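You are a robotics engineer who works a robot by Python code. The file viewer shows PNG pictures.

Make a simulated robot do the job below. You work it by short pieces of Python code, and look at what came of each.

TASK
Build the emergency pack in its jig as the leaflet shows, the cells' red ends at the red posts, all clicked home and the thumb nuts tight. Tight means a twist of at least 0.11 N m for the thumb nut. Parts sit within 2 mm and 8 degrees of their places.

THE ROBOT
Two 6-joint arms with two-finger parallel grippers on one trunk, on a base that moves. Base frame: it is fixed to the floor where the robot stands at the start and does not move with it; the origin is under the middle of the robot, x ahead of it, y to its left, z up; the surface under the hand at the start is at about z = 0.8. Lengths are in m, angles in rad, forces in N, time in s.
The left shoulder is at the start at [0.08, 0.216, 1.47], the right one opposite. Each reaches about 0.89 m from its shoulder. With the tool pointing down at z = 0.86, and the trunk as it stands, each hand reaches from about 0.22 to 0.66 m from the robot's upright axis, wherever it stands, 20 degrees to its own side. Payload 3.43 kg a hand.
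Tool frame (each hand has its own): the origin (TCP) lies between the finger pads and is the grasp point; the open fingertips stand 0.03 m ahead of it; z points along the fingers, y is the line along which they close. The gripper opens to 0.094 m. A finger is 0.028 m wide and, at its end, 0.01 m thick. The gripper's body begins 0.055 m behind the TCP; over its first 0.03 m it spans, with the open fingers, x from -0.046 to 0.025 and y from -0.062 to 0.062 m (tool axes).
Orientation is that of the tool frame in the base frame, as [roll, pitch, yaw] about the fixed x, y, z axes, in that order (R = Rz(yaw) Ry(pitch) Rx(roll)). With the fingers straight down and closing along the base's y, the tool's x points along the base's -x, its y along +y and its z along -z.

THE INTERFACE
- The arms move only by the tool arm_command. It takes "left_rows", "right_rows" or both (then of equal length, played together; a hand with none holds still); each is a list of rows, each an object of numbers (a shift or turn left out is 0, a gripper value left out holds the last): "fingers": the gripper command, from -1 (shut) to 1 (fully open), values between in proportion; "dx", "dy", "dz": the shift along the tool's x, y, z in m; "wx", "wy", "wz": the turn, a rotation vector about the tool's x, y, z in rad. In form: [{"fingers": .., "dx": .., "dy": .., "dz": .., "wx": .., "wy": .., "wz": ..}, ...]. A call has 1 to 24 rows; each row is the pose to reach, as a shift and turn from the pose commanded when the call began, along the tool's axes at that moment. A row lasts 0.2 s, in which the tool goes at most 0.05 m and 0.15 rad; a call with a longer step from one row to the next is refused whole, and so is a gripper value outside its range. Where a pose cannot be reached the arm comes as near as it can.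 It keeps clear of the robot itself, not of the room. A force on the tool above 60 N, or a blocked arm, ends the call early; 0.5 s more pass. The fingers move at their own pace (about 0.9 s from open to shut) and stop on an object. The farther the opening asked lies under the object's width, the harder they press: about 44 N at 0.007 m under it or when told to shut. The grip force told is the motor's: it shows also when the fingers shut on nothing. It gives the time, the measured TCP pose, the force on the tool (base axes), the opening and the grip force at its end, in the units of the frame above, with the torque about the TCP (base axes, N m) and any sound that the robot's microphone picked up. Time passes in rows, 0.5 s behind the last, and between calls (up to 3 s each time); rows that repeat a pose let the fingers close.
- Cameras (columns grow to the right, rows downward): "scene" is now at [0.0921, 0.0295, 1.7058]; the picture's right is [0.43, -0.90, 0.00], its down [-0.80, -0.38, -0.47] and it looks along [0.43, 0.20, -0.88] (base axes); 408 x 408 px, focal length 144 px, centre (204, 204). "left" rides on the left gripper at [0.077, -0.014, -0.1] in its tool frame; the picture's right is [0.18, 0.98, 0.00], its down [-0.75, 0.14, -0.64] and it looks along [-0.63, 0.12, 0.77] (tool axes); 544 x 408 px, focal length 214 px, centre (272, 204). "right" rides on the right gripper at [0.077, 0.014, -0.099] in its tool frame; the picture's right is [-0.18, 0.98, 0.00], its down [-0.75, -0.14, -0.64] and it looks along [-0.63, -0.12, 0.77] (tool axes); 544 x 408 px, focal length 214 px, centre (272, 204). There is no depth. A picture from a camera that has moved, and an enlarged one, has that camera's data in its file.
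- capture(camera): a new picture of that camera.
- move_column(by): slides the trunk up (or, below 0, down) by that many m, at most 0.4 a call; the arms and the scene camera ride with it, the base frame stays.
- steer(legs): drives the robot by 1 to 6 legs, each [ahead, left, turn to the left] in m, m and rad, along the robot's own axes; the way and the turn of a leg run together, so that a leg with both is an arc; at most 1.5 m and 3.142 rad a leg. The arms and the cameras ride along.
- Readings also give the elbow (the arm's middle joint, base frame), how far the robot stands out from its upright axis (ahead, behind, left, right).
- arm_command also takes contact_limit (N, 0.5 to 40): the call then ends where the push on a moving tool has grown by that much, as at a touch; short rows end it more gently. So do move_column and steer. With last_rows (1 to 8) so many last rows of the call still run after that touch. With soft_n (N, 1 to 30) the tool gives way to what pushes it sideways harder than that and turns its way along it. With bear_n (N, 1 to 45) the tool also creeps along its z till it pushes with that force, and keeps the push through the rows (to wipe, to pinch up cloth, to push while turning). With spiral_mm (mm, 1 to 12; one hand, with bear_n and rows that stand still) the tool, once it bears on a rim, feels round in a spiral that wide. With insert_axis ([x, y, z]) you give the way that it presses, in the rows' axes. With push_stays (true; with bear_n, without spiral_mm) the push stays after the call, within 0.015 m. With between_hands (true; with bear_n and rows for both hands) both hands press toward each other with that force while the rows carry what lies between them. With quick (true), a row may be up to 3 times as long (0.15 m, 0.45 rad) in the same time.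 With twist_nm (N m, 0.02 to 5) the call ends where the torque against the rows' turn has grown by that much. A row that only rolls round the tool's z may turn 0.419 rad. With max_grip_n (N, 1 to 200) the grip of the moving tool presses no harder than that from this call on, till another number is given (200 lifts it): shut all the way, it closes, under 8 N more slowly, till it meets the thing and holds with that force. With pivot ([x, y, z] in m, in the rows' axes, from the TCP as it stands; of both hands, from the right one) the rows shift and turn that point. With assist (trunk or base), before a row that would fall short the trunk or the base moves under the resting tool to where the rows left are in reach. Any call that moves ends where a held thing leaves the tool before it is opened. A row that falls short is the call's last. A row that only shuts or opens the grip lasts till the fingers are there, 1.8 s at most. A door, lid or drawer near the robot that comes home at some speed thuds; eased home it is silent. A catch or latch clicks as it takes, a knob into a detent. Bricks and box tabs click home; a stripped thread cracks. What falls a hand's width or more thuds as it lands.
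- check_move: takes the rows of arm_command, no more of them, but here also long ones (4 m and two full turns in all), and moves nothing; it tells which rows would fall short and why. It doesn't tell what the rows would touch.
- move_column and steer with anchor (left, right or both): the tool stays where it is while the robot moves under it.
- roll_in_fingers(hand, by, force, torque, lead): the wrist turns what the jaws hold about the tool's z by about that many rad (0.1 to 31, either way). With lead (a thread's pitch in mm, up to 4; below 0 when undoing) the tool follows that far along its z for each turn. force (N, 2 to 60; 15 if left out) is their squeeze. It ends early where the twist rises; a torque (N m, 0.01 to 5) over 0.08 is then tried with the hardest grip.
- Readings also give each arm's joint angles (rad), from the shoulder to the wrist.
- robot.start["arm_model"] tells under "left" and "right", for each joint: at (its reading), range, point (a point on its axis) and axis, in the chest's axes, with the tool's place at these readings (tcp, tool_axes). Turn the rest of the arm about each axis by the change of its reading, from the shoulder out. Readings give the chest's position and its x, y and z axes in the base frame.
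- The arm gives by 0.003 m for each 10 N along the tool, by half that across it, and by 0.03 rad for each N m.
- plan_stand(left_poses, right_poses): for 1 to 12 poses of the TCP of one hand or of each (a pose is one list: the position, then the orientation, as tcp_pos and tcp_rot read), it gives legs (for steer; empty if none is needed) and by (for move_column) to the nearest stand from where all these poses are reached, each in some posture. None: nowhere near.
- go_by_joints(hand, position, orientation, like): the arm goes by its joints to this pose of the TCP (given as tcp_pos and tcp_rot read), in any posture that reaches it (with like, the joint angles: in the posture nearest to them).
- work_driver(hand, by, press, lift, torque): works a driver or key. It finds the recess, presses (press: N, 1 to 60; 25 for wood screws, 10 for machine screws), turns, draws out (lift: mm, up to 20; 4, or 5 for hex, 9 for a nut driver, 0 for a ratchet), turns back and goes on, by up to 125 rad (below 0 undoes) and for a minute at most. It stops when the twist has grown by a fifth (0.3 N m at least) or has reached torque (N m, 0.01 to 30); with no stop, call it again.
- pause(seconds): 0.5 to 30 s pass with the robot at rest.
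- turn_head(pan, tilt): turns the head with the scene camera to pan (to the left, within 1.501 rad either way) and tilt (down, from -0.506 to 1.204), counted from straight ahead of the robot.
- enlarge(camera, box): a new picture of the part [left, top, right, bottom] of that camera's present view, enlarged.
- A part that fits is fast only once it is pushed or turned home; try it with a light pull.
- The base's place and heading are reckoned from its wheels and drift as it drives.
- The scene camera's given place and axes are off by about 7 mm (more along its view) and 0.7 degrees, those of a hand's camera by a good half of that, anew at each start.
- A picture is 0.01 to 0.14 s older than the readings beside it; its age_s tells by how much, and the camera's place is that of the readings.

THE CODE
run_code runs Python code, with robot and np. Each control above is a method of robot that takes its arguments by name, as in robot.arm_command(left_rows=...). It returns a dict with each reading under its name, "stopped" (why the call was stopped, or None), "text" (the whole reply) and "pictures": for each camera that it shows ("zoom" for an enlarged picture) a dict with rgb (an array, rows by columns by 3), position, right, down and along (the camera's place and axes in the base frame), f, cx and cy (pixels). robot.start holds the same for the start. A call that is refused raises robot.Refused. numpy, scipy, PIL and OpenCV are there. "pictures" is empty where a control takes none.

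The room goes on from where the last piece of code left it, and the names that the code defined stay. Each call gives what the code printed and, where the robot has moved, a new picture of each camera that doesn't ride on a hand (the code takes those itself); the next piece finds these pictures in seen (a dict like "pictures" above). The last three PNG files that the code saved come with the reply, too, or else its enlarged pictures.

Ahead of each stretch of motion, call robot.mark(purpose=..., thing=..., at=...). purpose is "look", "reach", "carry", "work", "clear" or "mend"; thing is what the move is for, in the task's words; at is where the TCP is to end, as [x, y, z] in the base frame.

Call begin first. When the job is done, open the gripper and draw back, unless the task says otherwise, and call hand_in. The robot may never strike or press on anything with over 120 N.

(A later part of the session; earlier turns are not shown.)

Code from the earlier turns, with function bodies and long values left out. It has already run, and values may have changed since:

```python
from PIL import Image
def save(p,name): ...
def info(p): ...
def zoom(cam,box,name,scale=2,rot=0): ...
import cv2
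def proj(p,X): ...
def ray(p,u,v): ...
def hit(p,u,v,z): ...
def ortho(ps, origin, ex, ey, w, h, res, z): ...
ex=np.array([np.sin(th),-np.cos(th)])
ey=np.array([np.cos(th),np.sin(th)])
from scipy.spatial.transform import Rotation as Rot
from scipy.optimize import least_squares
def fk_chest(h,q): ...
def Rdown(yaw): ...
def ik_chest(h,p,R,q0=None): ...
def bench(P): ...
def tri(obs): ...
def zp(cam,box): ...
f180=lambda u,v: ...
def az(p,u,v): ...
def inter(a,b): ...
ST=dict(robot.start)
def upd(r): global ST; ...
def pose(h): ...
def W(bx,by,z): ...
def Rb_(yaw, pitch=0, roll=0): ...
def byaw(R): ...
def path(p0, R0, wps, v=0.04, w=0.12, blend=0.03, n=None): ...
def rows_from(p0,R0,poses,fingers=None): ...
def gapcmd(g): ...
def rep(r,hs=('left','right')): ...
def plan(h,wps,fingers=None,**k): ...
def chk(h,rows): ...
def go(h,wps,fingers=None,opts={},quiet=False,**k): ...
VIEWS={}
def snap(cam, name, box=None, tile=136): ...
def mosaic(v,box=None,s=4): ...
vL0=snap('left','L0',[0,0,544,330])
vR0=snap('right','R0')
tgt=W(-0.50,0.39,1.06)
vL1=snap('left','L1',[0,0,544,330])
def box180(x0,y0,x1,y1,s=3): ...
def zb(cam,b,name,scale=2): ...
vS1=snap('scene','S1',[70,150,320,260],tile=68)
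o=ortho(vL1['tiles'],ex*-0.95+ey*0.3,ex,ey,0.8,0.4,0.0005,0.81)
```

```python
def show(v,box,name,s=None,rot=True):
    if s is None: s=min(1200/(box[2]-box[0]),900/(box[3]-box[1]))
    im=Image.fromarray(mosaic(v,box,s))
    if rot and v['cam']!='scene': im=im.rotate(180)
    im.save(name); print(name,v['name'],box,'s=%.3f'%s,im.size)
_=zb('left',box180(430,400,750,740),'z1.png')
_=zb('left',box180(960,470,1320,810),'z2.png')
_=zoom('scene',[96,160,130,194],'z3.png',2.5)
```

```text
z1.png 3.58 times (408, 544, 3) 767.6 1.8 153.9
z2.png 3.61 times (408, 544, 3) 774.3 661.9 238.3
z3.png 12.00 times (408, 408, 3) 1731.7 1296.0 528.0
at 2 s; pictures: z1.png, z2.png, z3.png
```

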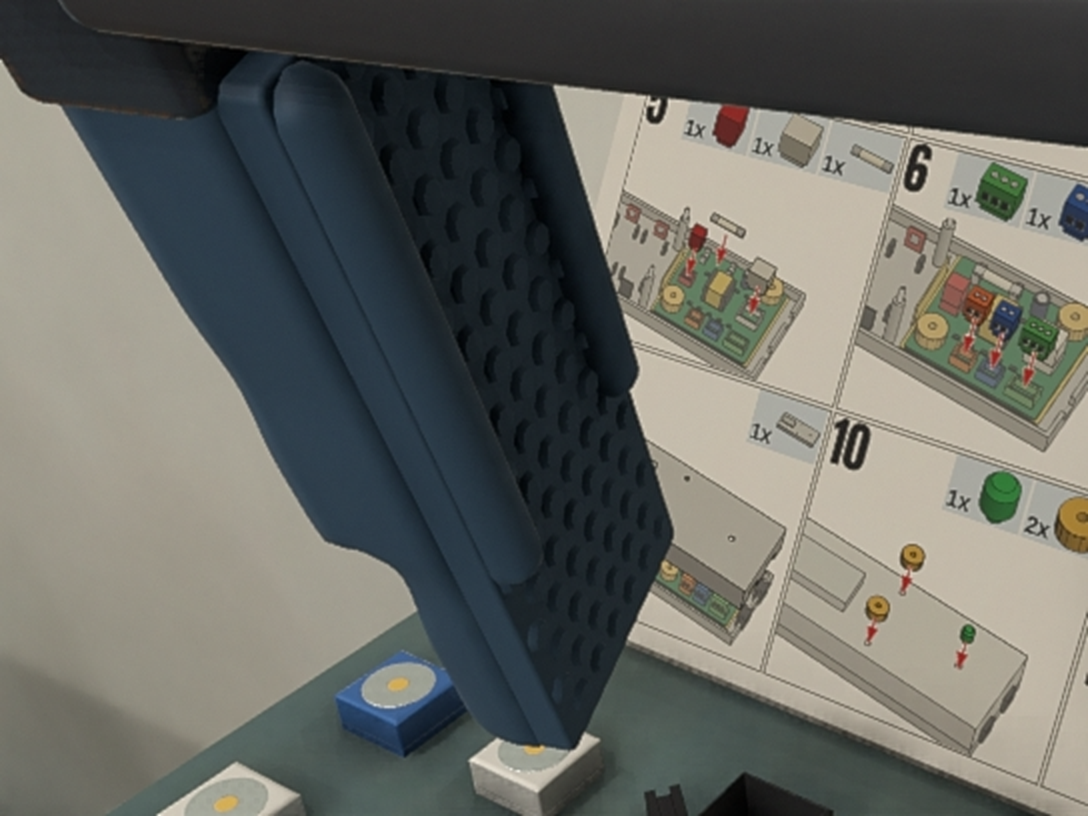

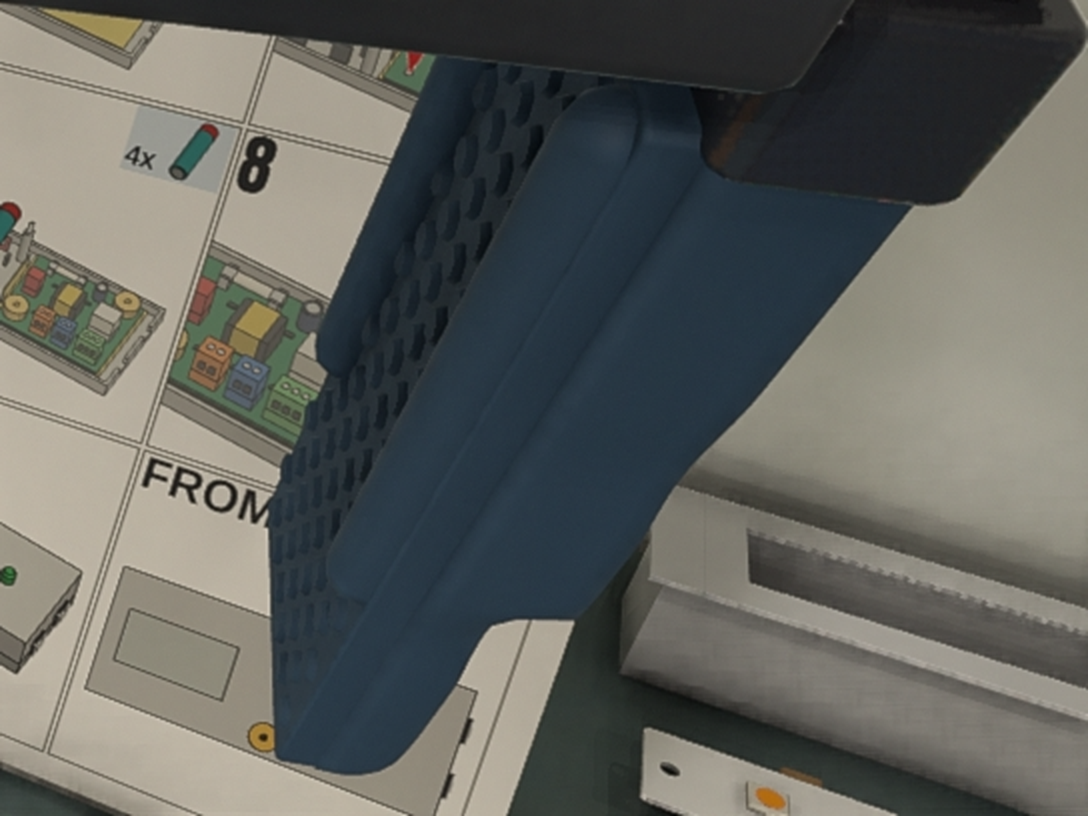

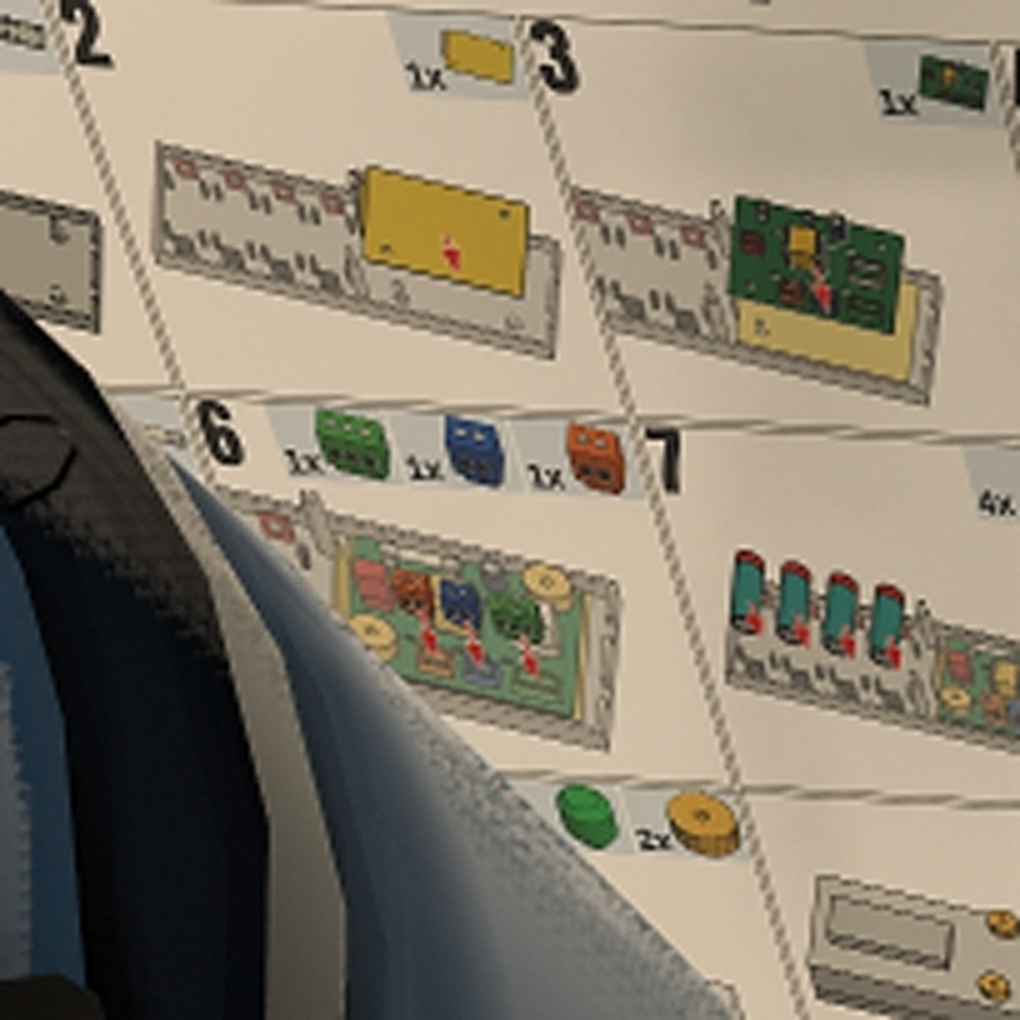

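```python
def camR(p):
    M=np.array([p['right'],p['down'],p['along']],float).T
    U,_,Vt=np.linalg.svd(M); return U@Vt
for n in ('L0','L1','R0'):
    v=VIEWS[n]; p,R=v['tcp']; f=v['full']
    print(n,np.round(R.T@(np.array(f['position'])-p),4),np.round(R.T@camR(f),4).T.tolist(),f['f'],[round(t['f']/f['f'],4) for t in v['tiles'][:2]],v['tiles'][5]['cx'],v['tiles'][5]['cy'])
def zpix(p,full,u,v,scale=2,rot=True):
    H,Wd=p['rgb'].shape[:2]; u=u/scale; v=v/scale
    if rot: u=Wd-u; v=H-v
    k=full['f']/p['f']; return np.array([(u-p['cx'])*k+full['cx'],(v-p['cy'])*k+full['cy']])
pa=zp('left',[int(round(x)) for x in box180(430,400,750,740)]); pb=zp('left',[int(round(x)) for x in box180(960,470,1320,810)])
p,R=vL1['tcp']
def tool_hit(pic,u,v,axis,val):
    o=R.T@(np.array(pic['position'])-p); d=R.T@ray(pic,*f180(u,v)); return np.round((o+d*(val-o[axis])/d[axis])*1000,1)
for n,pic,uv,y in [('L near tip',pa,(578,748),.047),('L far tip',pa,(674,532),.047),('R near tip',pb,(277,760),-.047),('R far tip',pb,(268,505),-.047),('L rail near',pa,(535,575),.047),('L rail far',pa,(632,390),.047)]:
    print(n,tool_hit(pic,*uv,1,y),tool_hit(pic,*uv,2,.03))
for n,pic,uv in [('L outer tip',pa,(490,735)),('L step',pa,(405,572)),('L step2',pa,(325,538)),('L 3',pa,(235,380)),('R outer tip',pb,(390,765)),('R step',pb,(490,625)),('R step2',pb,(582,617)),('R3',pb,(680,478))]:
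    print(n,tool_hit(pic,*uv,0,.014))
print(ST['left_joint angles'],ST['chest position'],ST['robot x, y, heading'],ST['stands out'])
```

```text
L0 [ 0.0773 -0.0135 -0.0997] [[0.1841, 0.9829, 0.0015], [-0.7534, 0.1421, -0.642], [-0.6312, 0.1171, 0.7667]] 214.5 [3.9995, 3.9995] 1088.0 420.0
L1 [ 0.0772 -0.0155 -0.1003] [[0.1815, 0.9834, 0.0011], [-0.7549, 0.14, -0.6407], [-0.6303, 0.1154, 0.7678]] 214.5 [3.9995, 3.9995] 1088.0 420.0
R0 [ 0.0766  0.0125 -0.0997] [[-0.1847, 0.9828, -0.0009], [-0.7528, -0.1421, -0.6427], [-0.6318, -0.118, 0.7661]] 214.5 [3.9995, 3.9995] 1088.0 420.0
L near tip [ 9.5 47.  29.5] [ 9.2 47.2 30. ]
L far tip [-17.6  47.   29. ] [-18.3  47.5  30. ]
R near tip [ 15.6 -47.   19.1] [ 10.  -49.9  30. ]
R far tip [-10.2 -47.   19.6] [-17.7 -49.7  30. ]
L rail near [ 5.  47.   7.6] [-10.  60.  30.]
L rail far [-18.3  47.    7.7] [-38.   59.9  30. ]
L outer tip [14.  51.4 21.2]
L step [14.  50.8 -3.5]
L step2 [14.  56.4 -6.6]
L 3 [ 14.   56.  -24.2]
R outer tip [ 14.  -56.3  19.8]
R step [ 14.  -56.2  -3.3]
R step2 [ 14.  -61.4  -6. ]
R3 [ 14.  -60.6 -22.6]
[1.412, 0.101, 0.0, 2.047, 0.216, -1.922, -0.648] [0.0006, 0.0012, 1.4699] [0.0006, -0.0026, -0.001] [0.598, 0.332, 0.666, 0.311]
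at 2 s; pictures: 125_zoom.png, 126_zoom.png
```

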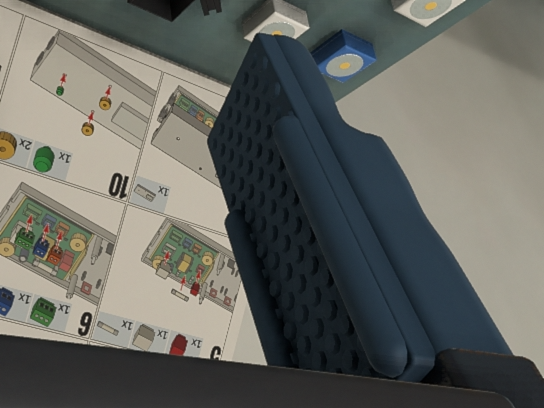

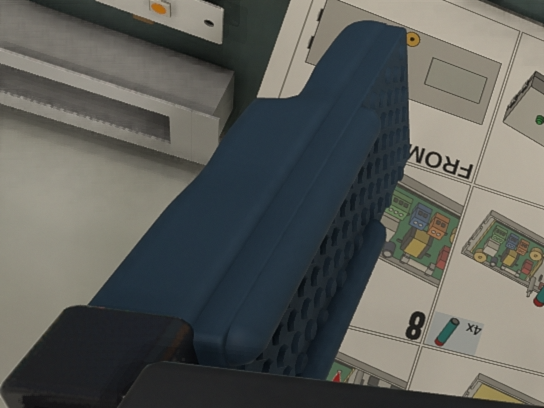

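```python
from scipy import ndimage as ndi
from PIL import ImageDraw
B2W=np.array([[ex[0],ey[0],0],[ex[1],ey[1],0],[0,0,1]])   # bench -> base
CAL={c:np.zeros(6) for c in ('left','right','scene')}      # camera-frame corrections (t, rotvec)
def campose(v,cal=None,d=None):
    f=v['full']; R=B2W.T@camR(f); t=B2W.T@np.array(f['position'],float)
    c=CAL[v['cam']] if cal is None else cal
    t=t+R@c[:3]; R=R@Rot.from_rotvec(c[3:]).as_matrix()
    d=v.get('d') if d is None else d
    if d is not None:
        t=t+d[:3]; R=Rot.from_rotvec(d[3:]).as_matrix()@R
    return t,R
FOC={'left':214.47,'right':214.47,'scene':144.31}
def cproj(v,X,tR=None):
    t,R=campose(v) if tR is None else tR; f=v['full']; Y=(np.asarray(X,float)-t)@R; F=FOC[v['cam']]
    return np.stack([f['cx']+F*Y[...,0]/Y[...,2],f['cy']+F*Y[...,1]/Y[...,2]],-1)
def cray(v,uv):
    t,R=campose(v); f=v['full']; F=FOC[v['cam']]; d=R@np.array([(uv[0]-f['cx'])/F,(uv[1]-f['cy'])/F,1]); return t,d/np.linalg.norm(d)
def chit(v,uv,z,axis=2):
    t,d=cray(v,uv); return t+d*(z-t[axis])/d[axis]
def sample(v,UV):
    f=v['full']; F=FOC[v['cam']]; out=np.zeros(UV.shape[:-1]+(3,),np.float32); U=UV[...,0]; V=UV[...,1]
    ps=[f]+sorted(v['tiles'],key=lambda t:t['f'])
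    for p in ps:
        k=1 if p is f else p['f']/F; u=(U-f['cx'])*k+p['cx']; w=(V-f['cy'])*k+p['cy']; h_,w_=p['rgb'].shape[:2]
        m=(u>=1.5)&(u<=w_-1.5)&(w>=1.5)&(w<=h_-1.5)
        if not m.any(): continue
        im=cv2.remap(np.ascontiguousarray(p['rgb']).astype(np.float32),(u-.5).astype(np.float32),(w-.5).astype(np.float32),cv2.INTER_CUBIC)
        out[m]=im[m]
    return out
def patch(v,c,hw,hh,res):
    xs=c[0]+(np.arange(int(round(2*hw/res)))+.5)*res-hw; ys=c[1]+hh-(np.arange(int(round(2*hh/res)))+.5)*res
    gx,gy=np.meshgrid(xs,ys); X=np.stack([gx,gy,np.full_like(gx,c[2])],-1)
    return sample(v,cproj(v,X)),xs,ys
def u8(a,gain=1,gam=1): return (255*np.clip(a*gain/255,0,1)**gam).astype(np.uint8)
def findcirc(v,c,r,search=0.008,n=48):
    res=r/12; im,xs,ys=patch(v,c,search+2*r,search+2*r,res)
    g=np.log(im+12); g=ndi.gaussian_filter(g,(1.2,1.2,0))
    gx=np.gradient(g,axis=1); gy=np.gradient(g,axis=0); an=np.arange(n)*2*np.pi/n
    best=None
    for rr in (10,11,12,13,14):
        S=np.zeros(im.shape)
        for a in an:
            G=np.clip(gx*np.cos(a)+gy*np.sin(a),-.06,.06)
            S+=np.roll(G,(-int(round(rr*np.sin(a))),-int(round(rr*np.cos(a)))),(0,1))
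        S=np.linalg.norm(S,axis=2)/n; S[:22]=0;S[-22:]=0;S[:,:22]=0;S[:,-22:]=0
        j=np.unravel_index(S.argmax(),S.shape)
        if best is None or S[j]>best[0]: best=(S[j],j[1],j[0],rr)
    sc,cx,cy,rr=best; G=ndi.gaussian_filter(im,(0.8,0.8,0))
    for it in range(3):
        rs=rr+np.linspace(-3,3,25); px=cx+np.outer(np.cos(an),rs); py=cy+np.outer(np.sin(an),rs)
        pr=np.stack([ndi.map_coordinates(G[...,k],[py,px],order=1) for k in range(3)],-1)
        d=np.linalg.norm(np.gradient(pr,axis=1),axis=2); w=(d/d.max(1,keepdims=True))**4; re=(w*rs).sum(1)/w.sum(1)
        Ex=cx+np.cos(an)*re; Ey=cy+np.sin(an)*re
        s=least_squares(lambda x:np.hypot(Ex-x[0],Ey-x[1])-x[2],[cx,cy,rr],loss='soft_l1',f_scale=.3); cx,cy,rr=s.x
    X=np.array([xs[0]+cx*res,ys[0]-cy*res,c[2]])
    I=Image.fromarray(u8(cv2.getRectSubPix(im,(48,48),(float(cx),float(cy))))).resize((96,96),Image.BICUBIC); D=ImageDraw.Draw(I)
    for a in an[::4]: D.point((48+2*rr*np.cos(a),48+2*rr*np.sin(a)),fill=(255,0,255))
    return dict(X=X,uv=cproj(v,X),r=rr*res,score=sc,rms=np.sqrt(np.mean(s.fun**2))*res,img=I)
def sheet(items,name,cols=12):
    n=len(items); S=Image.new('RGB',(cols*98,((n-1)//cols+1)*110)); D=ImageDraw.Draw(S)
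    for i,(lab,I) in enumerate(items):
        S.paste(I,((i%cols)*98,(i//cols)*110+12)); D.text(((i%cols)*98,(i//cols)*110),lab,fill=(255,255,0))
    S.save(name)
def from_scene(px,py,z):
    P=np.array([-0.9+px/1000,0.8-py/1000,0.8]); return chit(vS1,cproj(vS1,P),z)
PT={}; RAD={}
for n,px,py,z,r in [('pk0',536,191,.815,.0025),('pk1',748,191,.815,.0025),('ls0',535,130,.815,.0025),('ls1',747,130,.815,.0025)]+[('led%d'%i,x,129,.818,.0035) for i,x in enumerate((559,592,625,657,690,723))]+[('y0',841,229,.815,.0027),('y1',912,172,.815,.0027),('c0',840,77,.83,.003),('c1',918,44,.83,.0026),('c2',918,113,.83,.0026),('b0',972,229,.815,.0027),('b1',1045,172,.815,.0027),('nA',700,349,.81,.0022),('nB',443,291,.81,.0022),('nR',1471,378,.81,.0022),('cap',1023,162,.83,.0033)]:
    PT[n]=from_scene(px,py,z); RAD[n]=r
cand={}; items=[]
for vn in ('S1','L0','L1','R0'):
    v=VIEWS[vn]
    for n in PT:
        uv=cproj(v,PT[n]); t,R_=campose(v)
        if (PT[n]-t)@R_[:,2]<0 or not(3<uv[0]<541 and 3<uv[1]<405): continue
        o=findcirc(v,PT[n],RAD[n],0.012); cand[vn,n]=o; items.append((vn+' '+n,o['img']))
sheet(items,'z1.png')
```

```text
code18:39: RuntimeWarning: invalid value encountered in log
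  g=np.log(im+12); g=ndi.gaussian_filter(g,(1.2,1.2,0))
at 2 s; pictures: z1.png
```

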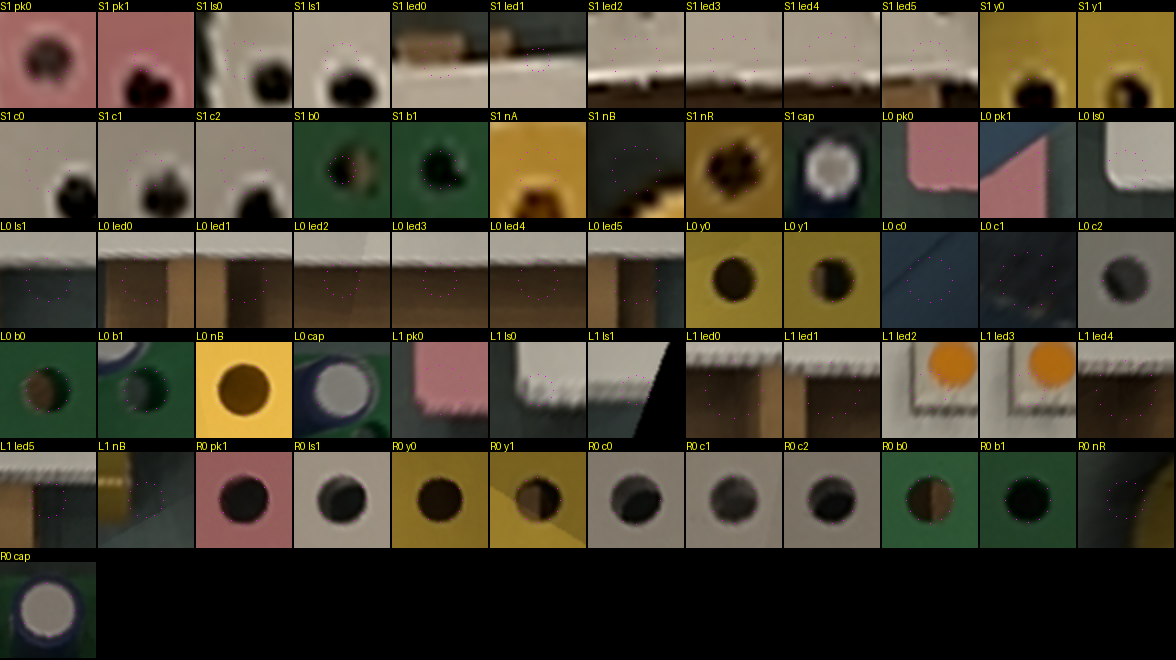

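```python
_sample0=sample
def sample(v,UV): return np.clip(_sample0(v,UV),0,255)
def findall(vns,names=None,search=0.012,name='z1.png'):
    items=[]
    for vn in vns:
        v=VIEWS[vn]
        for n in (names or PT):
            if n not in RAD: continue
            uv=cproj(v,PT[n]); t,R_=campose(v)
            if (PT[n]-t)@R_[:,2]<0 or not(3<uv[0]<541 and 3<uv[1]<405): continue
            o=findcirc(v,PT[n],RAD[n],search); cand[vn,n]=o; items.append((vn+' '+n,o['img']))
    sheet(items,name)
findall(('S1','L0','L1','R0'),search=0.015)
```

```text
at 2 s; pictures: z1.png
```

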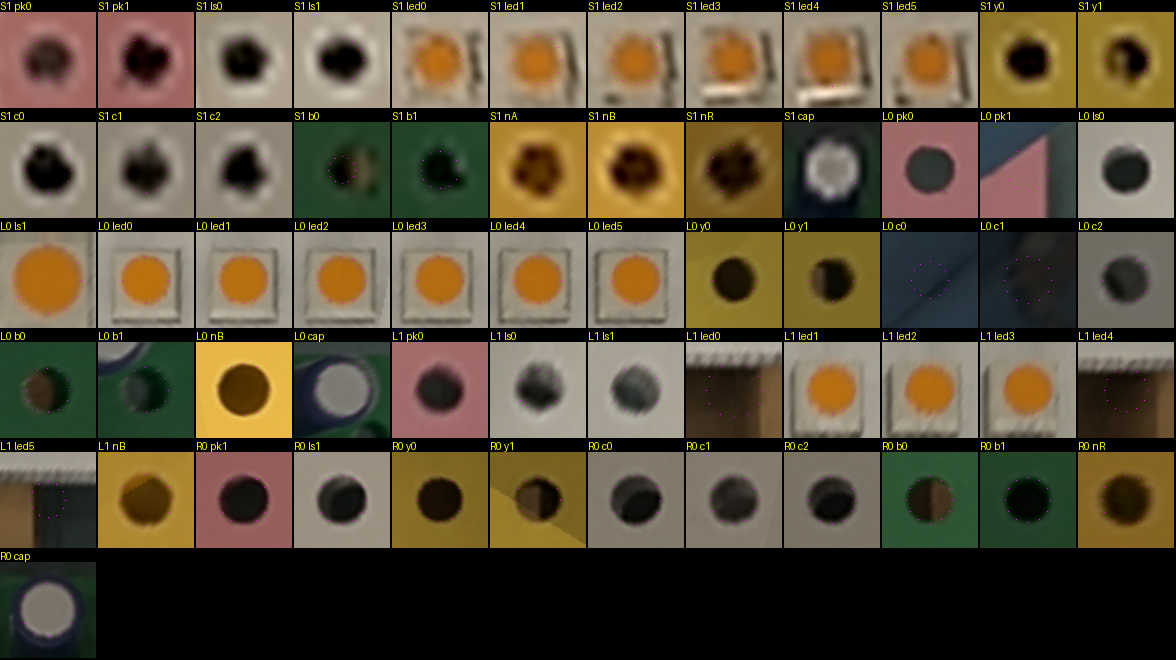

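```python
OBS={}
bad={('L0','pk1'),('L0','ls1'),('L0','c0'),('L0','c1'),('L0','b1'),('L0','cap'),('L1','led0'),('L1','led4'),('L1','led5'),('S1','b0')}
def accept(vns,bad=(),names=None):
    for (vn,n),o in cand.items():
        if vn in vns and (vn,n) not in bad and (names is None or n in names): OBS[vn,n]=o['uv']
accept(('S1','L0','L1','R0'),bad)
# nominal mounts (tool frame)
def _mount(sg):
    al=np.array([-0.6311,0.1172*sg,0.7667]); al/=np.linalg.norm(al)
    ri=np.array([0.1830*sg,0.9831,0.0]); ri-=al*(ri@al); ri/=np.linalg.norm(ri)
    return np.array([0.077,-0.014*sg,-0.0997]),np.c_[ri,np.cross(al,ri),al]
MOUNT={'left':_mount(1),'right':_mount(-1)}
def toolpose(v,d=None):
    # TCP pose in the bench frame from the camera's reported place
    t,R=campose(v,np.zeros(6),d); tm,Rm=MOUNT[v['cam']]; Rt=R@Rm.T; return t-Rt@tm,Rt
def camtool(c,cal=None):
    tm,Rm=MOUNT[c]; cal=CAL[c] if cal is None else cal
    return tm+Rm@cal[:3],Rm@Rot.from_rotvec(cal[3:]).as_matrix()
FING=[]  # (cam, uv, sx, sy, gap)
fL=vL1['full']
FING+= [('left',zpix(pa,fL,578,748),1,1,.094),('left',zpix(pa,fL,674,532),-1,1,.094),('left',zpix(pb,fL,277,760),1,-1,.094),('left',zpix(pb,fL,268,505),-1,-1,.094)]
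for v in VIEWS.values(): v['stand']=0
STAND={0:np.zeros(3)}; FP=np.array([0.014,0.001,0.03])
SAMEZ=[]
def stand_d(v,s):
    t=B2W.T@np.array(v['full']['position'],float); c,sn=np.cos(s[2]),np.sin(s[2])
    return np.r_[c*t[0]-sn*t[1]+s[0]-t[0],sn*t[0]+c*t[1]+s[1]-t[1],0,0,0,s[2]]
def BA(vns=None,sp=0.0003,sr=0.001,verbose=True,fixcal=False):
    global FP
    cnt={}
    for (vn,n) in OBS:
        if vns is None or vn in vns: cnt[n]=cnt.get(n,0)+1
    pts=[n for n in cnt if cnt[n]>=2]; vs=sorted({vn for (vn,n) in OBS if n in pts and (vns is None or vn in vns)})
    sts=sorted({VIEWS[vn]['stand'] for vn in vs}-{0}); cams=['left','right','scene']
    pi={n:i for i,n in enumerate(pts)}
    ob={vn:([pi[n] for (a,n) in OBS if a==vn and n in pi],np.array([OBS[a,n] for (a,n) in OBS if a==vn and n in pi])) for vn in vs}
    x0=np.r_[np.concatenate([CAL[c] for c in cams]),FP,np.concatenate([VIEWS[vn].get('n',np.zeros(6)) for vn in vs]),np.concatenate([STAND[s] for s in sts]) if sts else [],np.concatenate([PT[n] for n in pts])]
    cal0=x0[:18].copy()
    def unpack(x):
        cal={c:x[6*i:6*i+6] for i,c in enumerate(cams)}; fp=x[18:21]; k=21
        dn=x[k:k+6*len(vs)].reshape(-1,6); k+=6*len(vs); st={0:np.zeros(3)}
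        for s in sts: st[s]=x[k:k+3]; k+=3
        return cal,fp,dn,st,x[k:].reshape(-1,3)
    def res(x,det=False):
        cal,fp,dn,st,P=unpack(x); out=[]; D={}
        for i,vn in enumerate(vs):
            v=VIEWS[vn]; d=dn[i]+stand_d(v,st[v['stand']]); tR=campose(v,cal[v['cam']],d)
            e=cproj(v,P[ob[vn][0]],tR)-ob[vn][1]; dist=np.linalg.norm(P[ob[vn][0]]-tR[0],axis=1)
            sig=np.hypot(0.07,0.0001*FOC[v['cam']]/dist)[:,None]
            e1=e/sig; out.append((e1/np.sqrt(1+np.abs(e1)/2)).ravel()); D[vn]=np.linalg.norm(e,axis=1)*dist/FOC[v['cam']]
            out.append(np.r_[dn[i,:3]/sp,dn[i,3:]/sr])
        for c in cams:
            out.append(cal[c]/(np.r_[[.005]*3,[.008]*3] if c=='scene' else np.r_[[.003]*3,[.005]*3]))
        if fixcal: out.append((x[:18]-cal0)/1e-5)
        for s in sts: out.append(st[s]/np.array([.01,.01,.02]))
        out.append((fp-[.014,.001,.03])/[.0005,.002,.0007]); fe=[]
        for c,uv,sx,sy,g in FING:
            t,R_=camtool(c,cal[c]); Y=(np.array([sx*fp[0],sy*(g/2+fp[1]),fp[2]])-t)@R_
            fe.append((np.array([272,204])+FOC[c]*Y[:2]/Y[2]-uv)/0.5)
        out+=fe
        for grp,sg in SAMEZ:
            z=np.array([P[pi[n],2] for n in grp if n in pi])
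            if len(z)>1: out.append((z-z.mean())/sg)
        return (D,fe) if det else np.concatenate(out)
    s=least_squares(res,x0,x_scale=1e-3,method='lm' ,diff_step=None,max_nfev=20000)
    cal,fp,dn,st,P=unpack(s.x); FP=fp.copy(); STAND.update({k:a.copy() for k,a in st.items()})
    for c in cams: CAL[c]=cal[c].copy()
    for i,vn in enumerate(vs): VIEWS[vn]['n']=dn[i].copy()
    for v in VIEWS.values(): v['d']=v.get('n',np.zeros(6))+stand_d(v,STAND[v['stand']])
    for n in pts: PT[n]=P[pi[n]].copy()
    C=np.linalg.pinv(s.jac.T@s.jac); sd=np.sqrt(np.diag(C)); D,fe=res(s.x,True)
    if verbose:
        for i,c in enumerate(cams): print(c,np.round(CAL[c]*1000,1),'+-',np.round(sd[6*i:6*i+6]*1000,1))
        print('FP',np.round(FP*1000,1),'fing',np.round(np.array(fe)*.5,1).tolist(),'stands',{k:np.round(a*1000,1).tolist() for k,a in STAND.items() if k})
        for i,vn in enumerate(vs): print(vn,len(D[vn]),'n',np.round(dn[i]*1000,1),'med %.2f'%(np.median(D[vn])*1000),[(pts[j],round(e*1000,1)) for j,e in zip(ob[vn][0],D[vn]) if e>0.0007])
SAMEZ+=[(['led%d'%i for i in range(6)],.0002),(['pk0','pk1'],.0002),(['ls0','ls1'],.0002),(['y0','y1'],.0002),(['b0','b1'],.0002),(['c0','c1','c2'],.0002),(['nA','nB','nR','nF'],.0002)]
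BA()
for n in PT: print(n,np.round(PT[n]*1000,1),end='; ')
```

```text
left [ 0.8 -3.3 -2.9 -1.2 -2.7 -3. ] +- [0.4 0.6 1.5 2.7 2.2 1.8]
right [ 4.9  1.8  4.6 -1.9 -0.9  1.1] +- [1.5 1.6 1.5 3.2 2.3 2.2]
scene [ 0.5 -1.9  2.1  6.3  5.5  1.3] +- [3.5 3.2 2.6 3.3 3.5 2.3]
FP [13.8  1.4 29.9] fing [[0.3, -0.3], [-0.2, -0.2], [0.1, 0.3], [-0.2, 0.1]] stands {}
L0 13 n [ 0.1 -0.1 -0.  -0.1 -0.4  0. ] med 0.02 []
L1 7 n [-0.1 -0.   0.   0.1  0.4 -0.1] med 0.02 []
R0 11 n [-0.   0.1 -0.   0.1 -0.  -0.1] med 0.01 []
S1 19 n [ 0.   0.  -0.   0.1 -0.1 -0.1] med 0.10 []
pk0 [-351.4  608.6  818.7]; pk1 [-144.   608.6  818.7]; ls0 [-351.4  668.8  819. ]; ls1 [-144.3  669.   819. ]; led0 [-327.8  669.   821.2]; led1 [-295.7  669.1  821.2]; led2 [-263.7  669.1  821.2]; led3 [-231.7  669.1  821.1]; led4 [-199.6  669.1  821.1]; led5 [-167.5  669.1  821.2]; y0 [-52.4 570.6 818.2]; y1 [ 17.7 626.7 818.3]; c0 [-51.9 714.  828.2]; c1 [ 24.7 747.2 828.2]; c2 [ 24.  679.1 828.2]; b0 [ 78.  570.6 819.1]; b1 [148.1 626.8 819.1]; nA [-197.7  447.1  810. ]; nB [-443.2  513.   814.9]; nR [569.7 424.7 814.9]; cap [125.1 628.1 831.1];
at 2 s; pictures: none, as the robot has not moved
```

```python
d=0.09*ex
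robot.mark(purpose='reach',thing='insulating sheet',at=W(-0.065,0.598,0.94).tolist())
t0=ST['t']
r=upd(robot.steer(legs=[[float(d[0]),float(d[1]),0.0]])); rep(r); print(ST['robot x, y, heading'],ST['stands out'])
if r['stopped'] is None:
    r=upd(robot.move_column(by=-0.08)); rep(r); print(ST['chest position'])
```

```text
t=4.1 stopped=None
 left b=[-0.4059  0.3904  1.0612] yaw=0.303 tilt=[-0.0874  0.2813] F=[ 1.2 -0.  -0.2] T=[-0.04  0.03  0.01] gap=0.0938 gf=0.2
 right b=[0.2509 0.5252 1.064 ] yaw=-0.367 tilt=[-0.0041 -0.0006] F=[ 0.5  0.1 -0.4] T=[0.01 0.06 0.03] gap=0.0939 gf=0.1
[0.0302, -0.0822, 0.002] [0.6, 0.368, 0.662, 0.359]
t=5.6 stopped=None
 left b=[-0.4108  0.3896  0.9793] yaw=0.306 tilt=[-0.0863  0.2816] F=[0.4 0.2 0.9] T=[-0.03 -0.03 -0.02] gap=0.0938 gf=0.0
 right b=[0.2449 0.5248 0.986 ] yaw=-0.367 tilt=[ 0.0002 -0.0011] F=[-0.1  0.9 -0.9] T=[ 0.   -0.02  0.02] gap=0.0939 gf=0.1
[0.0336, -0.0839, 1.3883]
at 6 s; pictures: scene
```

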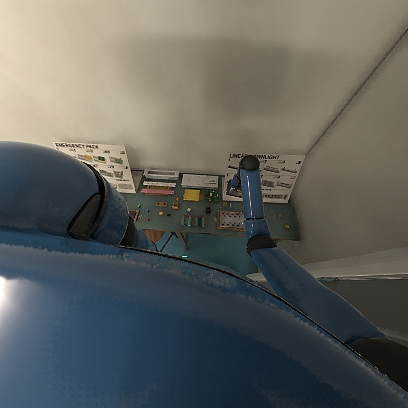

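```python
CUR=1; STAND[1]=np.zeros(3)
_snap0=snap
def snap(cam,name,box=None,tile=136):
    v=_snap0(cam,name,box,tile); v['stand']=CUR; v['d']=stand_d(v,STAND[CUR]); v['t']=ST['t']
    if cam!='scene': v['gap']=ST[cam+'_finger_gap']
    return v
vR1=snap('right','R1'); vL2=snap('left','L2'); vS2=snap('scene','S2',[70,150,320,260],tile=68)
findall(('S2','L2','R1'),search=0.006)
def oview(v,c,hw,hh,res,name,grid=0.01,gain=1,gam=1,marks=(),lines=()):
    im,xs,ys=patch(v,c,hw,hh,res); I=Image.fromarray(u8(im,gain,gam)); D=ImageDraw.Draw(I)
    X=lambda x:(x-c[0]+hw)/res; Y=lambda y:(c[1]+hh-y)/res
    if grid:
        gx=np.arange(np.ceil((c[0]-hw)/grid),(c[0]+hw)/grid)*grid; gy=np.arange(np.ceil((c[1]-hh)/grid),(c[1]+hh)/grid)*grid
        for x in gx:
            D.text((X(x)-8,0),'%d'%round(x*1000),fill=(0,255,255))
            for y in gy: D.line([X(x)-2,Y(y),X(x)+1,Y(y)],fill=(0,255,255)); D.line([X(x),Y(y)-2,X(x),Y(y)+1],fill=(0,255,255))
        for y in gy: D.text((0,Y(y)-5),'%d'%round(y*1000),fill=(0,255,255))
    for m in marks:
        q=chit(v,cproj(v,m),c[2]); D.ellipse([X(q[0])-2,Y(q[1])-2,X(q[0])+2,Y(q[1])+2],outline=(255,0,255))
    for L in lines:
        q=[chit(v,cproj(v,m),c[2]) for m in L]; D.line([(X(a[0]),Y(a[1])) for a in q],fill=(255,0,255))
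    if name: I.save(name); print(name,v['name'],'x0=%.1f y0=%.1f mm, %.3f mm/px, z=%.1f'%((c[0]-hw)*1000,(c[1]+hh)*1000,res*1000,c[2]*1000),'cam',np.round(campose(v)[0]*1000,1))
    return I
_=oview(vR1,[0.29,0.44,0.82],0.15,0.075,0.0002,'z2.png',gain=1.3)
_=oview(vR0,[0.29,0.44,0.82],0.15,0.075,0.0002,'z3.png',gain=1.3)
```

```text
z2.png R1 x0=140.0 y0=515.0 mm, 0.200 mm/px, z=820.0 cam [ 204.4  464.9 1082.2]
z3.png R0 x0=140.0 y0=515.0 mm, 0.200 mm/px, z=820.0 cam [ 114.9  464.1 1162.3]
at 6 s; pictures: z1.png, z2.png, z3.png
```

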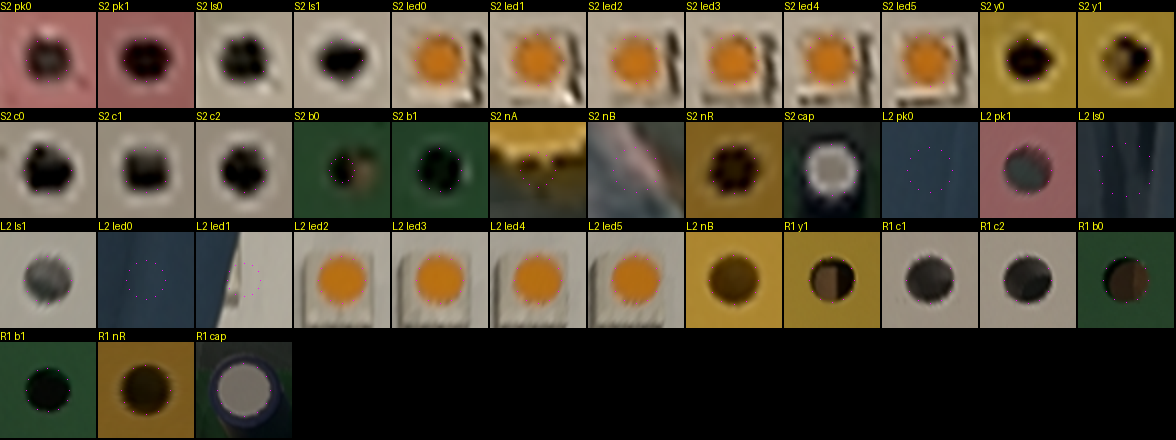

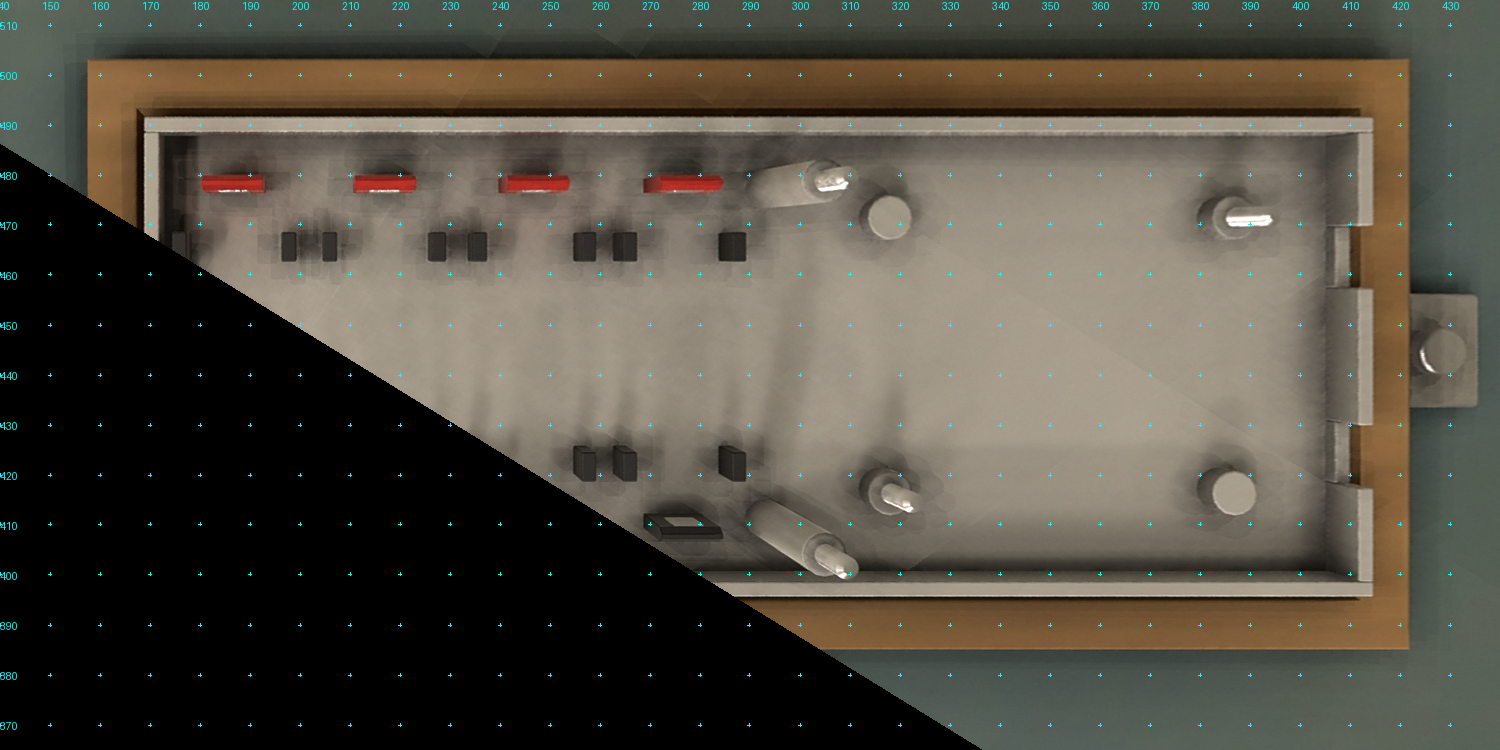

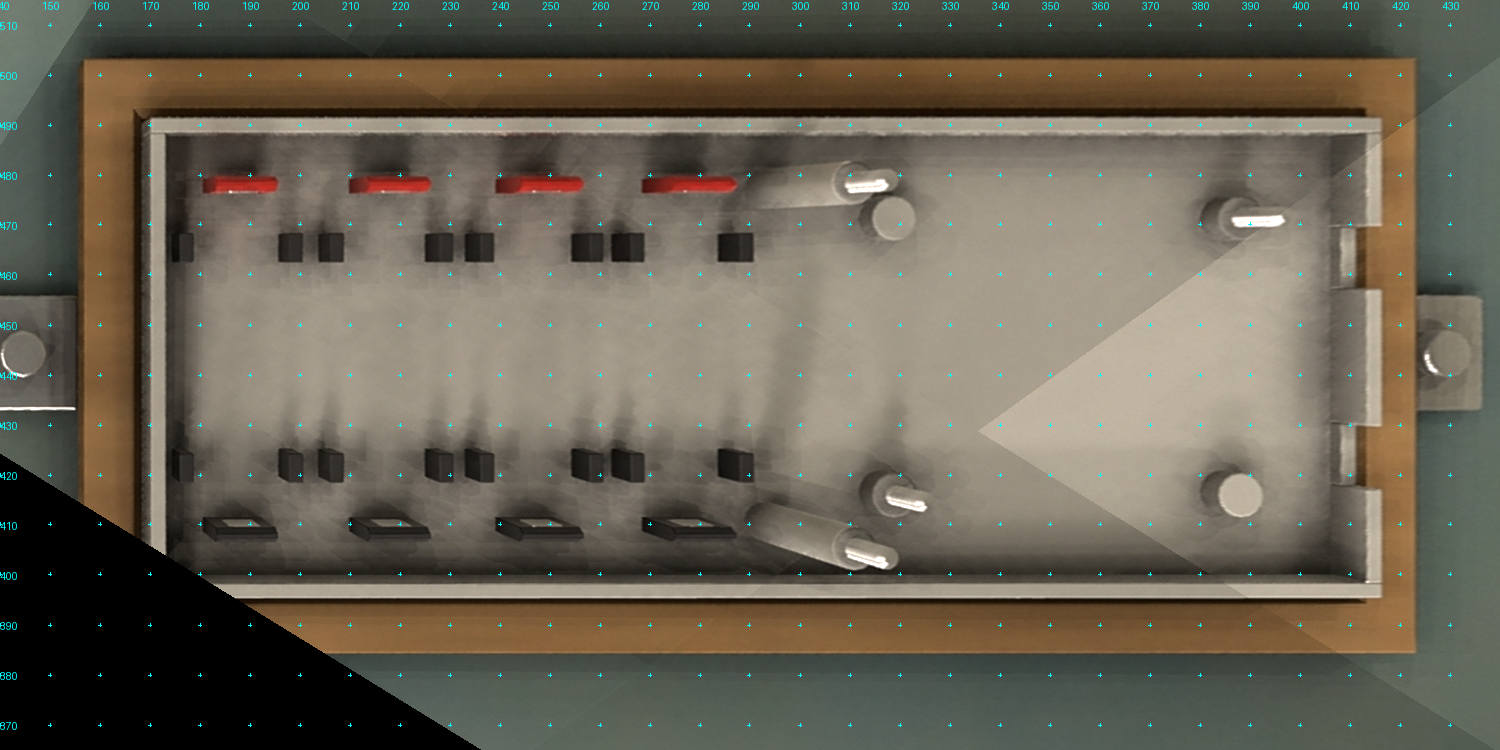

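```python
accept(('S2','L2','R1'),{('S2','b0'),('S2','nA'),('S2','nB'),('L2','pk0'),('L2','ls0'),('L2','led0'),('L2','led1')})
for n,X,r in [('sA',(.3177,.4716,.82),.0043),('sB',(.3866,.4163,.82),.0043),('jR',(.4285,.445,.815),.0044),('jL',(.1445,.4443,.815),.0044)]:
    PT[n]=np.array(X); RAD[n]=r
SAMEZ+=[(['sA','sB'],.0002),(['jR','jL'],.0002)]
findall(('S1','S2','R0','R1'),['sA','sB','jR','jL'],search=0.004)
_=oview(vR0,[-0.03,0.598,0.8182],0.075,0.05,0.000125,'z2.png',gain=1.3)
_=oview(vL0,[-0.03,0.598,0.8182],0.075,0.05,0.000125,'z3.png',gain=1.3)
```

```text
z2.png R0 x0=-105.0 y0=648.0 mm, 0.125 mm/px, z=818.2 cam [ 114.9  464.1 1162.3]
z3.png L0 x0=-105.0 y0=648.0 mm, 0.125 mm/px, z=818.2 cam [-303.7  490.2 1119.9]
at 6 s; pictures: z1.png, z2.png, z3.png
```

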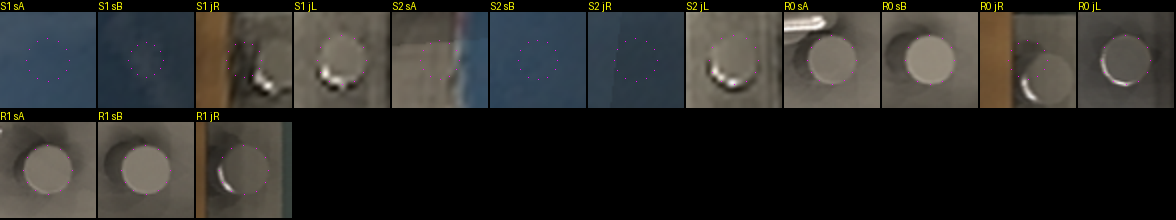

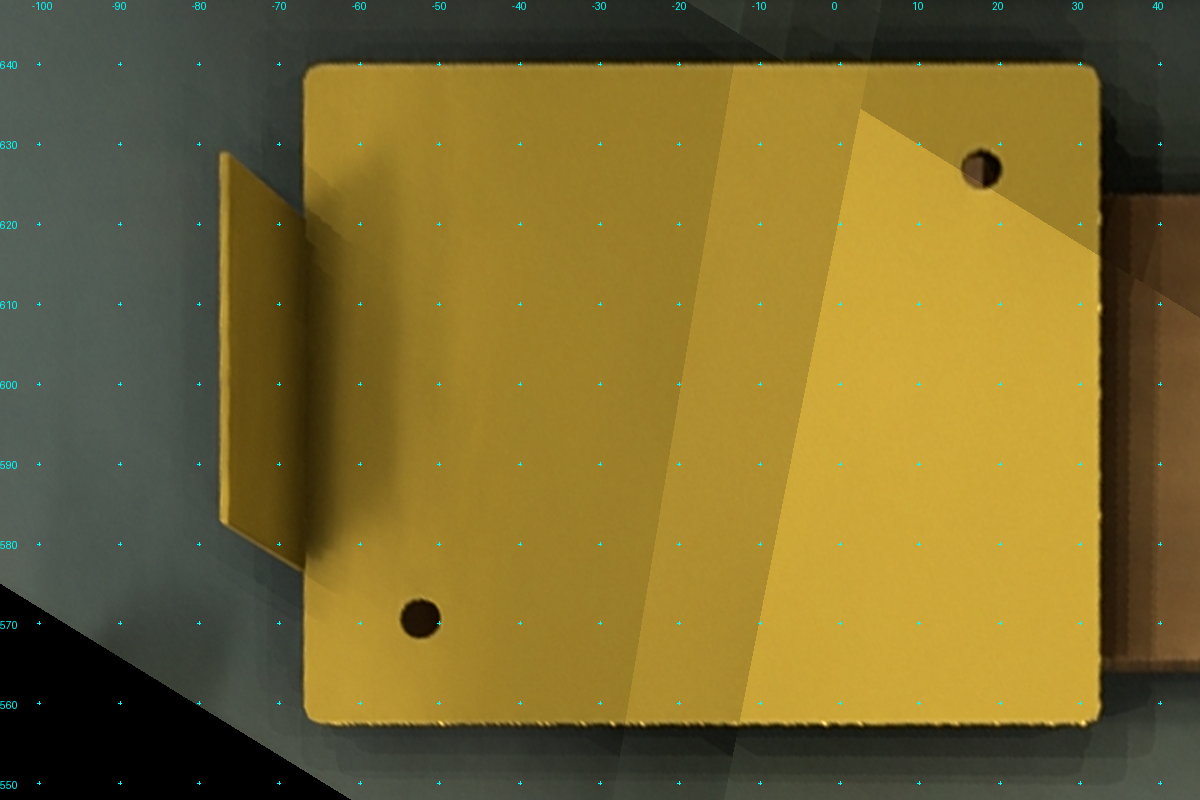

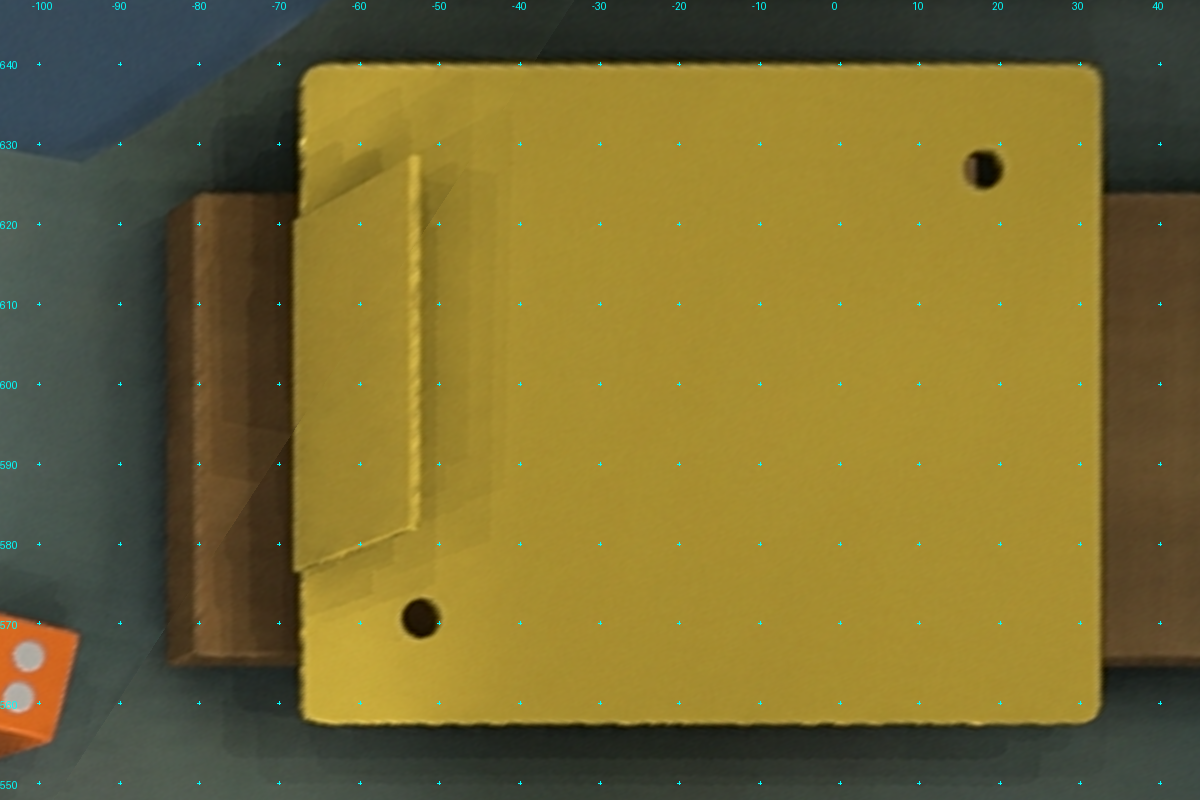

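```python
accept(('R0','R1'),{('R0','jR')},['sA','sB','jR','jL'])
BA()
def cur(h):
    f=robot.capture(camera=h)['pictures'][h]; v=dict(cam=h,full=f,tiles=[],stand=CUR); v['d']=stand_d(v,STAND[CUR])
    return toolpose(v)
def RB(yaw,pitch=0,roll=0): return B2W.T@Rb_(yaw,pitch,roll)
def yawof(R): return np.arctan2(R[0,0],-R[1,0])
def mplan(h,wps,fingers=None,start=None,**k):
    p0,R0=cur(h) if start is None else start
    ps=path(p0,R0,[(np.array(a[0],float),a[1]) for a in wps],**k); return rows_from(p0,R0,ps,fingers)
def rep(r,hs=('left','right')):
    s='t=%.1f stopped=%s chest=%.3f'%(r['t'],r['stopped'],r['chest position'][2])
    for h in hs:
        p,R=cur(h); s+='\n %s b=%s yaw=%.4f tilt=%s F=%s T=%s gap=%.1f gf=%.1f'%(h,np.round(p*1000,1),yawof(R),np.round(R[:2,2],4),np.round(bench(r[h+'_force']),1),np.round(bench(r[h+'_torque']),2),r[h+'_finger_gap']*1000,r[h+'_gripper_force'])
    print(s)
    known=('t:','left_','right_','trunk travel','robot x','stands out','chest','head pan','left joints allow','right joints allow')
    ex_=[l for l in r['text'].split('\n') if not l.startswith(known)]
    if ex_: print('  >>',' | '.join(ex_))
def mark(purpose,thing,p): robot.mark(purpose=purpose,thing=thing,at=[float(x) for x in B2W@np.array(p,float)])
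def run(h,rows,check=True,**opts):
    if check:
        c=robot.check_move(**{h+'_rows':rows})['text']
        if not c.startswith('every row is in reach'): print('CHECK:',c); raise RuntimeError('not in reach')
    r=upd(robot.arm_command(**{h+'_rows':rows},**opts)); rep(r,(h,)); return r
def mv(h,wps,fingers=None,opts={},check=True,**k): return run(h,mplan(h,wps,fingers,**k),check,**opts)
pl=[-0.067,0.5987,0.925]
rl=mplan('left',[(pl,RB(0))],gapcmd(0.022)); n=len(rl)
rr=mplan('right',[([0.44,0.27,0.99],RB(0.45,0.4))],n=n)
print(n,robot.check_move(left_rows=rl,right_rows=rr)['text'])
```

```text
left [ 0.9 -3.3 -2.  -1.  -3.  -3.2] +- [0.3 0.5 1.4 2.2 1.9 1.6]
right [ 5.   1.8  5.5 -1.7 -0.8  0.9] +- [1.2 1.3 1.3 2.5 2.  2. ]
scene [-0.1 -2.3  3.9  6.3  6.   1.4] +- [2.6 2.8 2.1 2.9 2.7 2.1]
FP [13.7  1.1 29.8] fing [[0.3, -0.3], [-0.2, -0.2], [0.1, 0.2], [-0.2, 0.1]] stands {1: [0.4, 0.1, -0.1]}
L0 13 n [ 0.2 -0.  -0.  -0.2 -0.4 -0.2] med 0.03 []
L1 7 n [ 0.1 -0.1 -0.  -0.2 -0.1 -0.5] med 0.03 []
L2 7 n [-0.2  0.   0.1  0.3  0.5  0.7] med 0.03 []
R0 13 n [-0.3  0.2 -0.2  0.   0.3 -0.1] med 0.03 []
R1 9 n [ 0.2 -0.1  0.1  0.  -0.4  0.1] med 0.03 []
S1 19 n [ 0.  -0.   0.  -0.  -0.2 -0.1] med 0.14 []
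S2 18 n [-0.   0.  -0.   0.1  0.1  0. ] med 0.13 []
12 every row is in reach
at 6 s; pictures: scene
```

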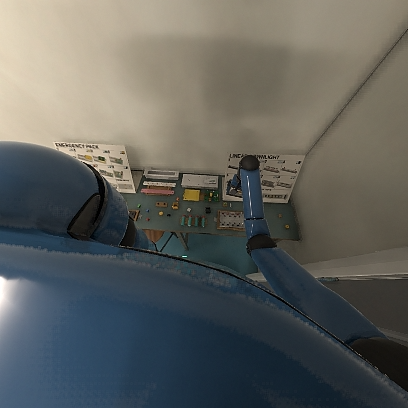

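```python
def ikb(h,p,R,q0=None):
    ch=np.array(ST['chest position']); q,e=ik_chest(h,B2W@np.array(p)-ch,B2W@R,ST[h+'_joint angles'] if q0 is None else q0)
    return q,e,[np.round(B2W.T@(a+ch),3) for a in fk_chest(h,q)[2]]
q,e,pts=ikb('right',[0.44,0.27,0.99],RB(0.45,0.4)); print(np.round(q,2),e,pts[1],pts[3],pts[5])
assert pts[3][0]<0.43 and pts[5][0]<0.5
```

```text
[ 0.29 -0.18  0.    2.37  0.39 -1.97 -0.92] 9.614044704328371e-15 [ 0.32  -0.002  1.388] [ 0.303 -0.024  1.025] [0.475 0.198 1.179]
at 6 s; pictures: none, as the robot has not moved
```

```python
PARK=([0.41,0.265,0.99],RB(0.4,0.42))
rr=mplan('right',[PARK],n=n)
print(robot.check_move(left_rows=rl,right_rows=rr)['text'])
mark('reach','insulating sheet',pl)
r=upd(robot.arm_command(left_rows=rl,right_rows=rr)); rep(r)
vL3=snap('left','L3'); vR2=snap('right','R2')
findall(('L3','R2'),search=0.004)
show(vL3,[0,0,544,300],'z2.png',2.5); show(vR2,[0,0,544,300],'z3.png',2.5)
```

```text
every row is in reach
t=8.4 stopped=None chest=1.390
 left b=[-67.  598.1 925.3] yaw=-0.0021 tilt=[-0.0016  0.0023] F=[0.1 0.3 0.6] T=[-0.02 -0.02  0.01] gap=22.3 gf=0.1
 right b=[409.4 264.3 990.5] yaw=0.4025 tilt=[-0.1629  0.3736] F=[-0.5  0.1  0.5] T=[-0.03  0.01  0.01] gap=93.9 gf=0.1
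z2.png L3 [0, 0, 544, 300] s=2.500 (1360, 750)
z3.png R2 [0, 0, 544, 300] s=2.500 (1360, 750)
at 8 s; pictures: scene, z1.png, z2.png, z3.png
```

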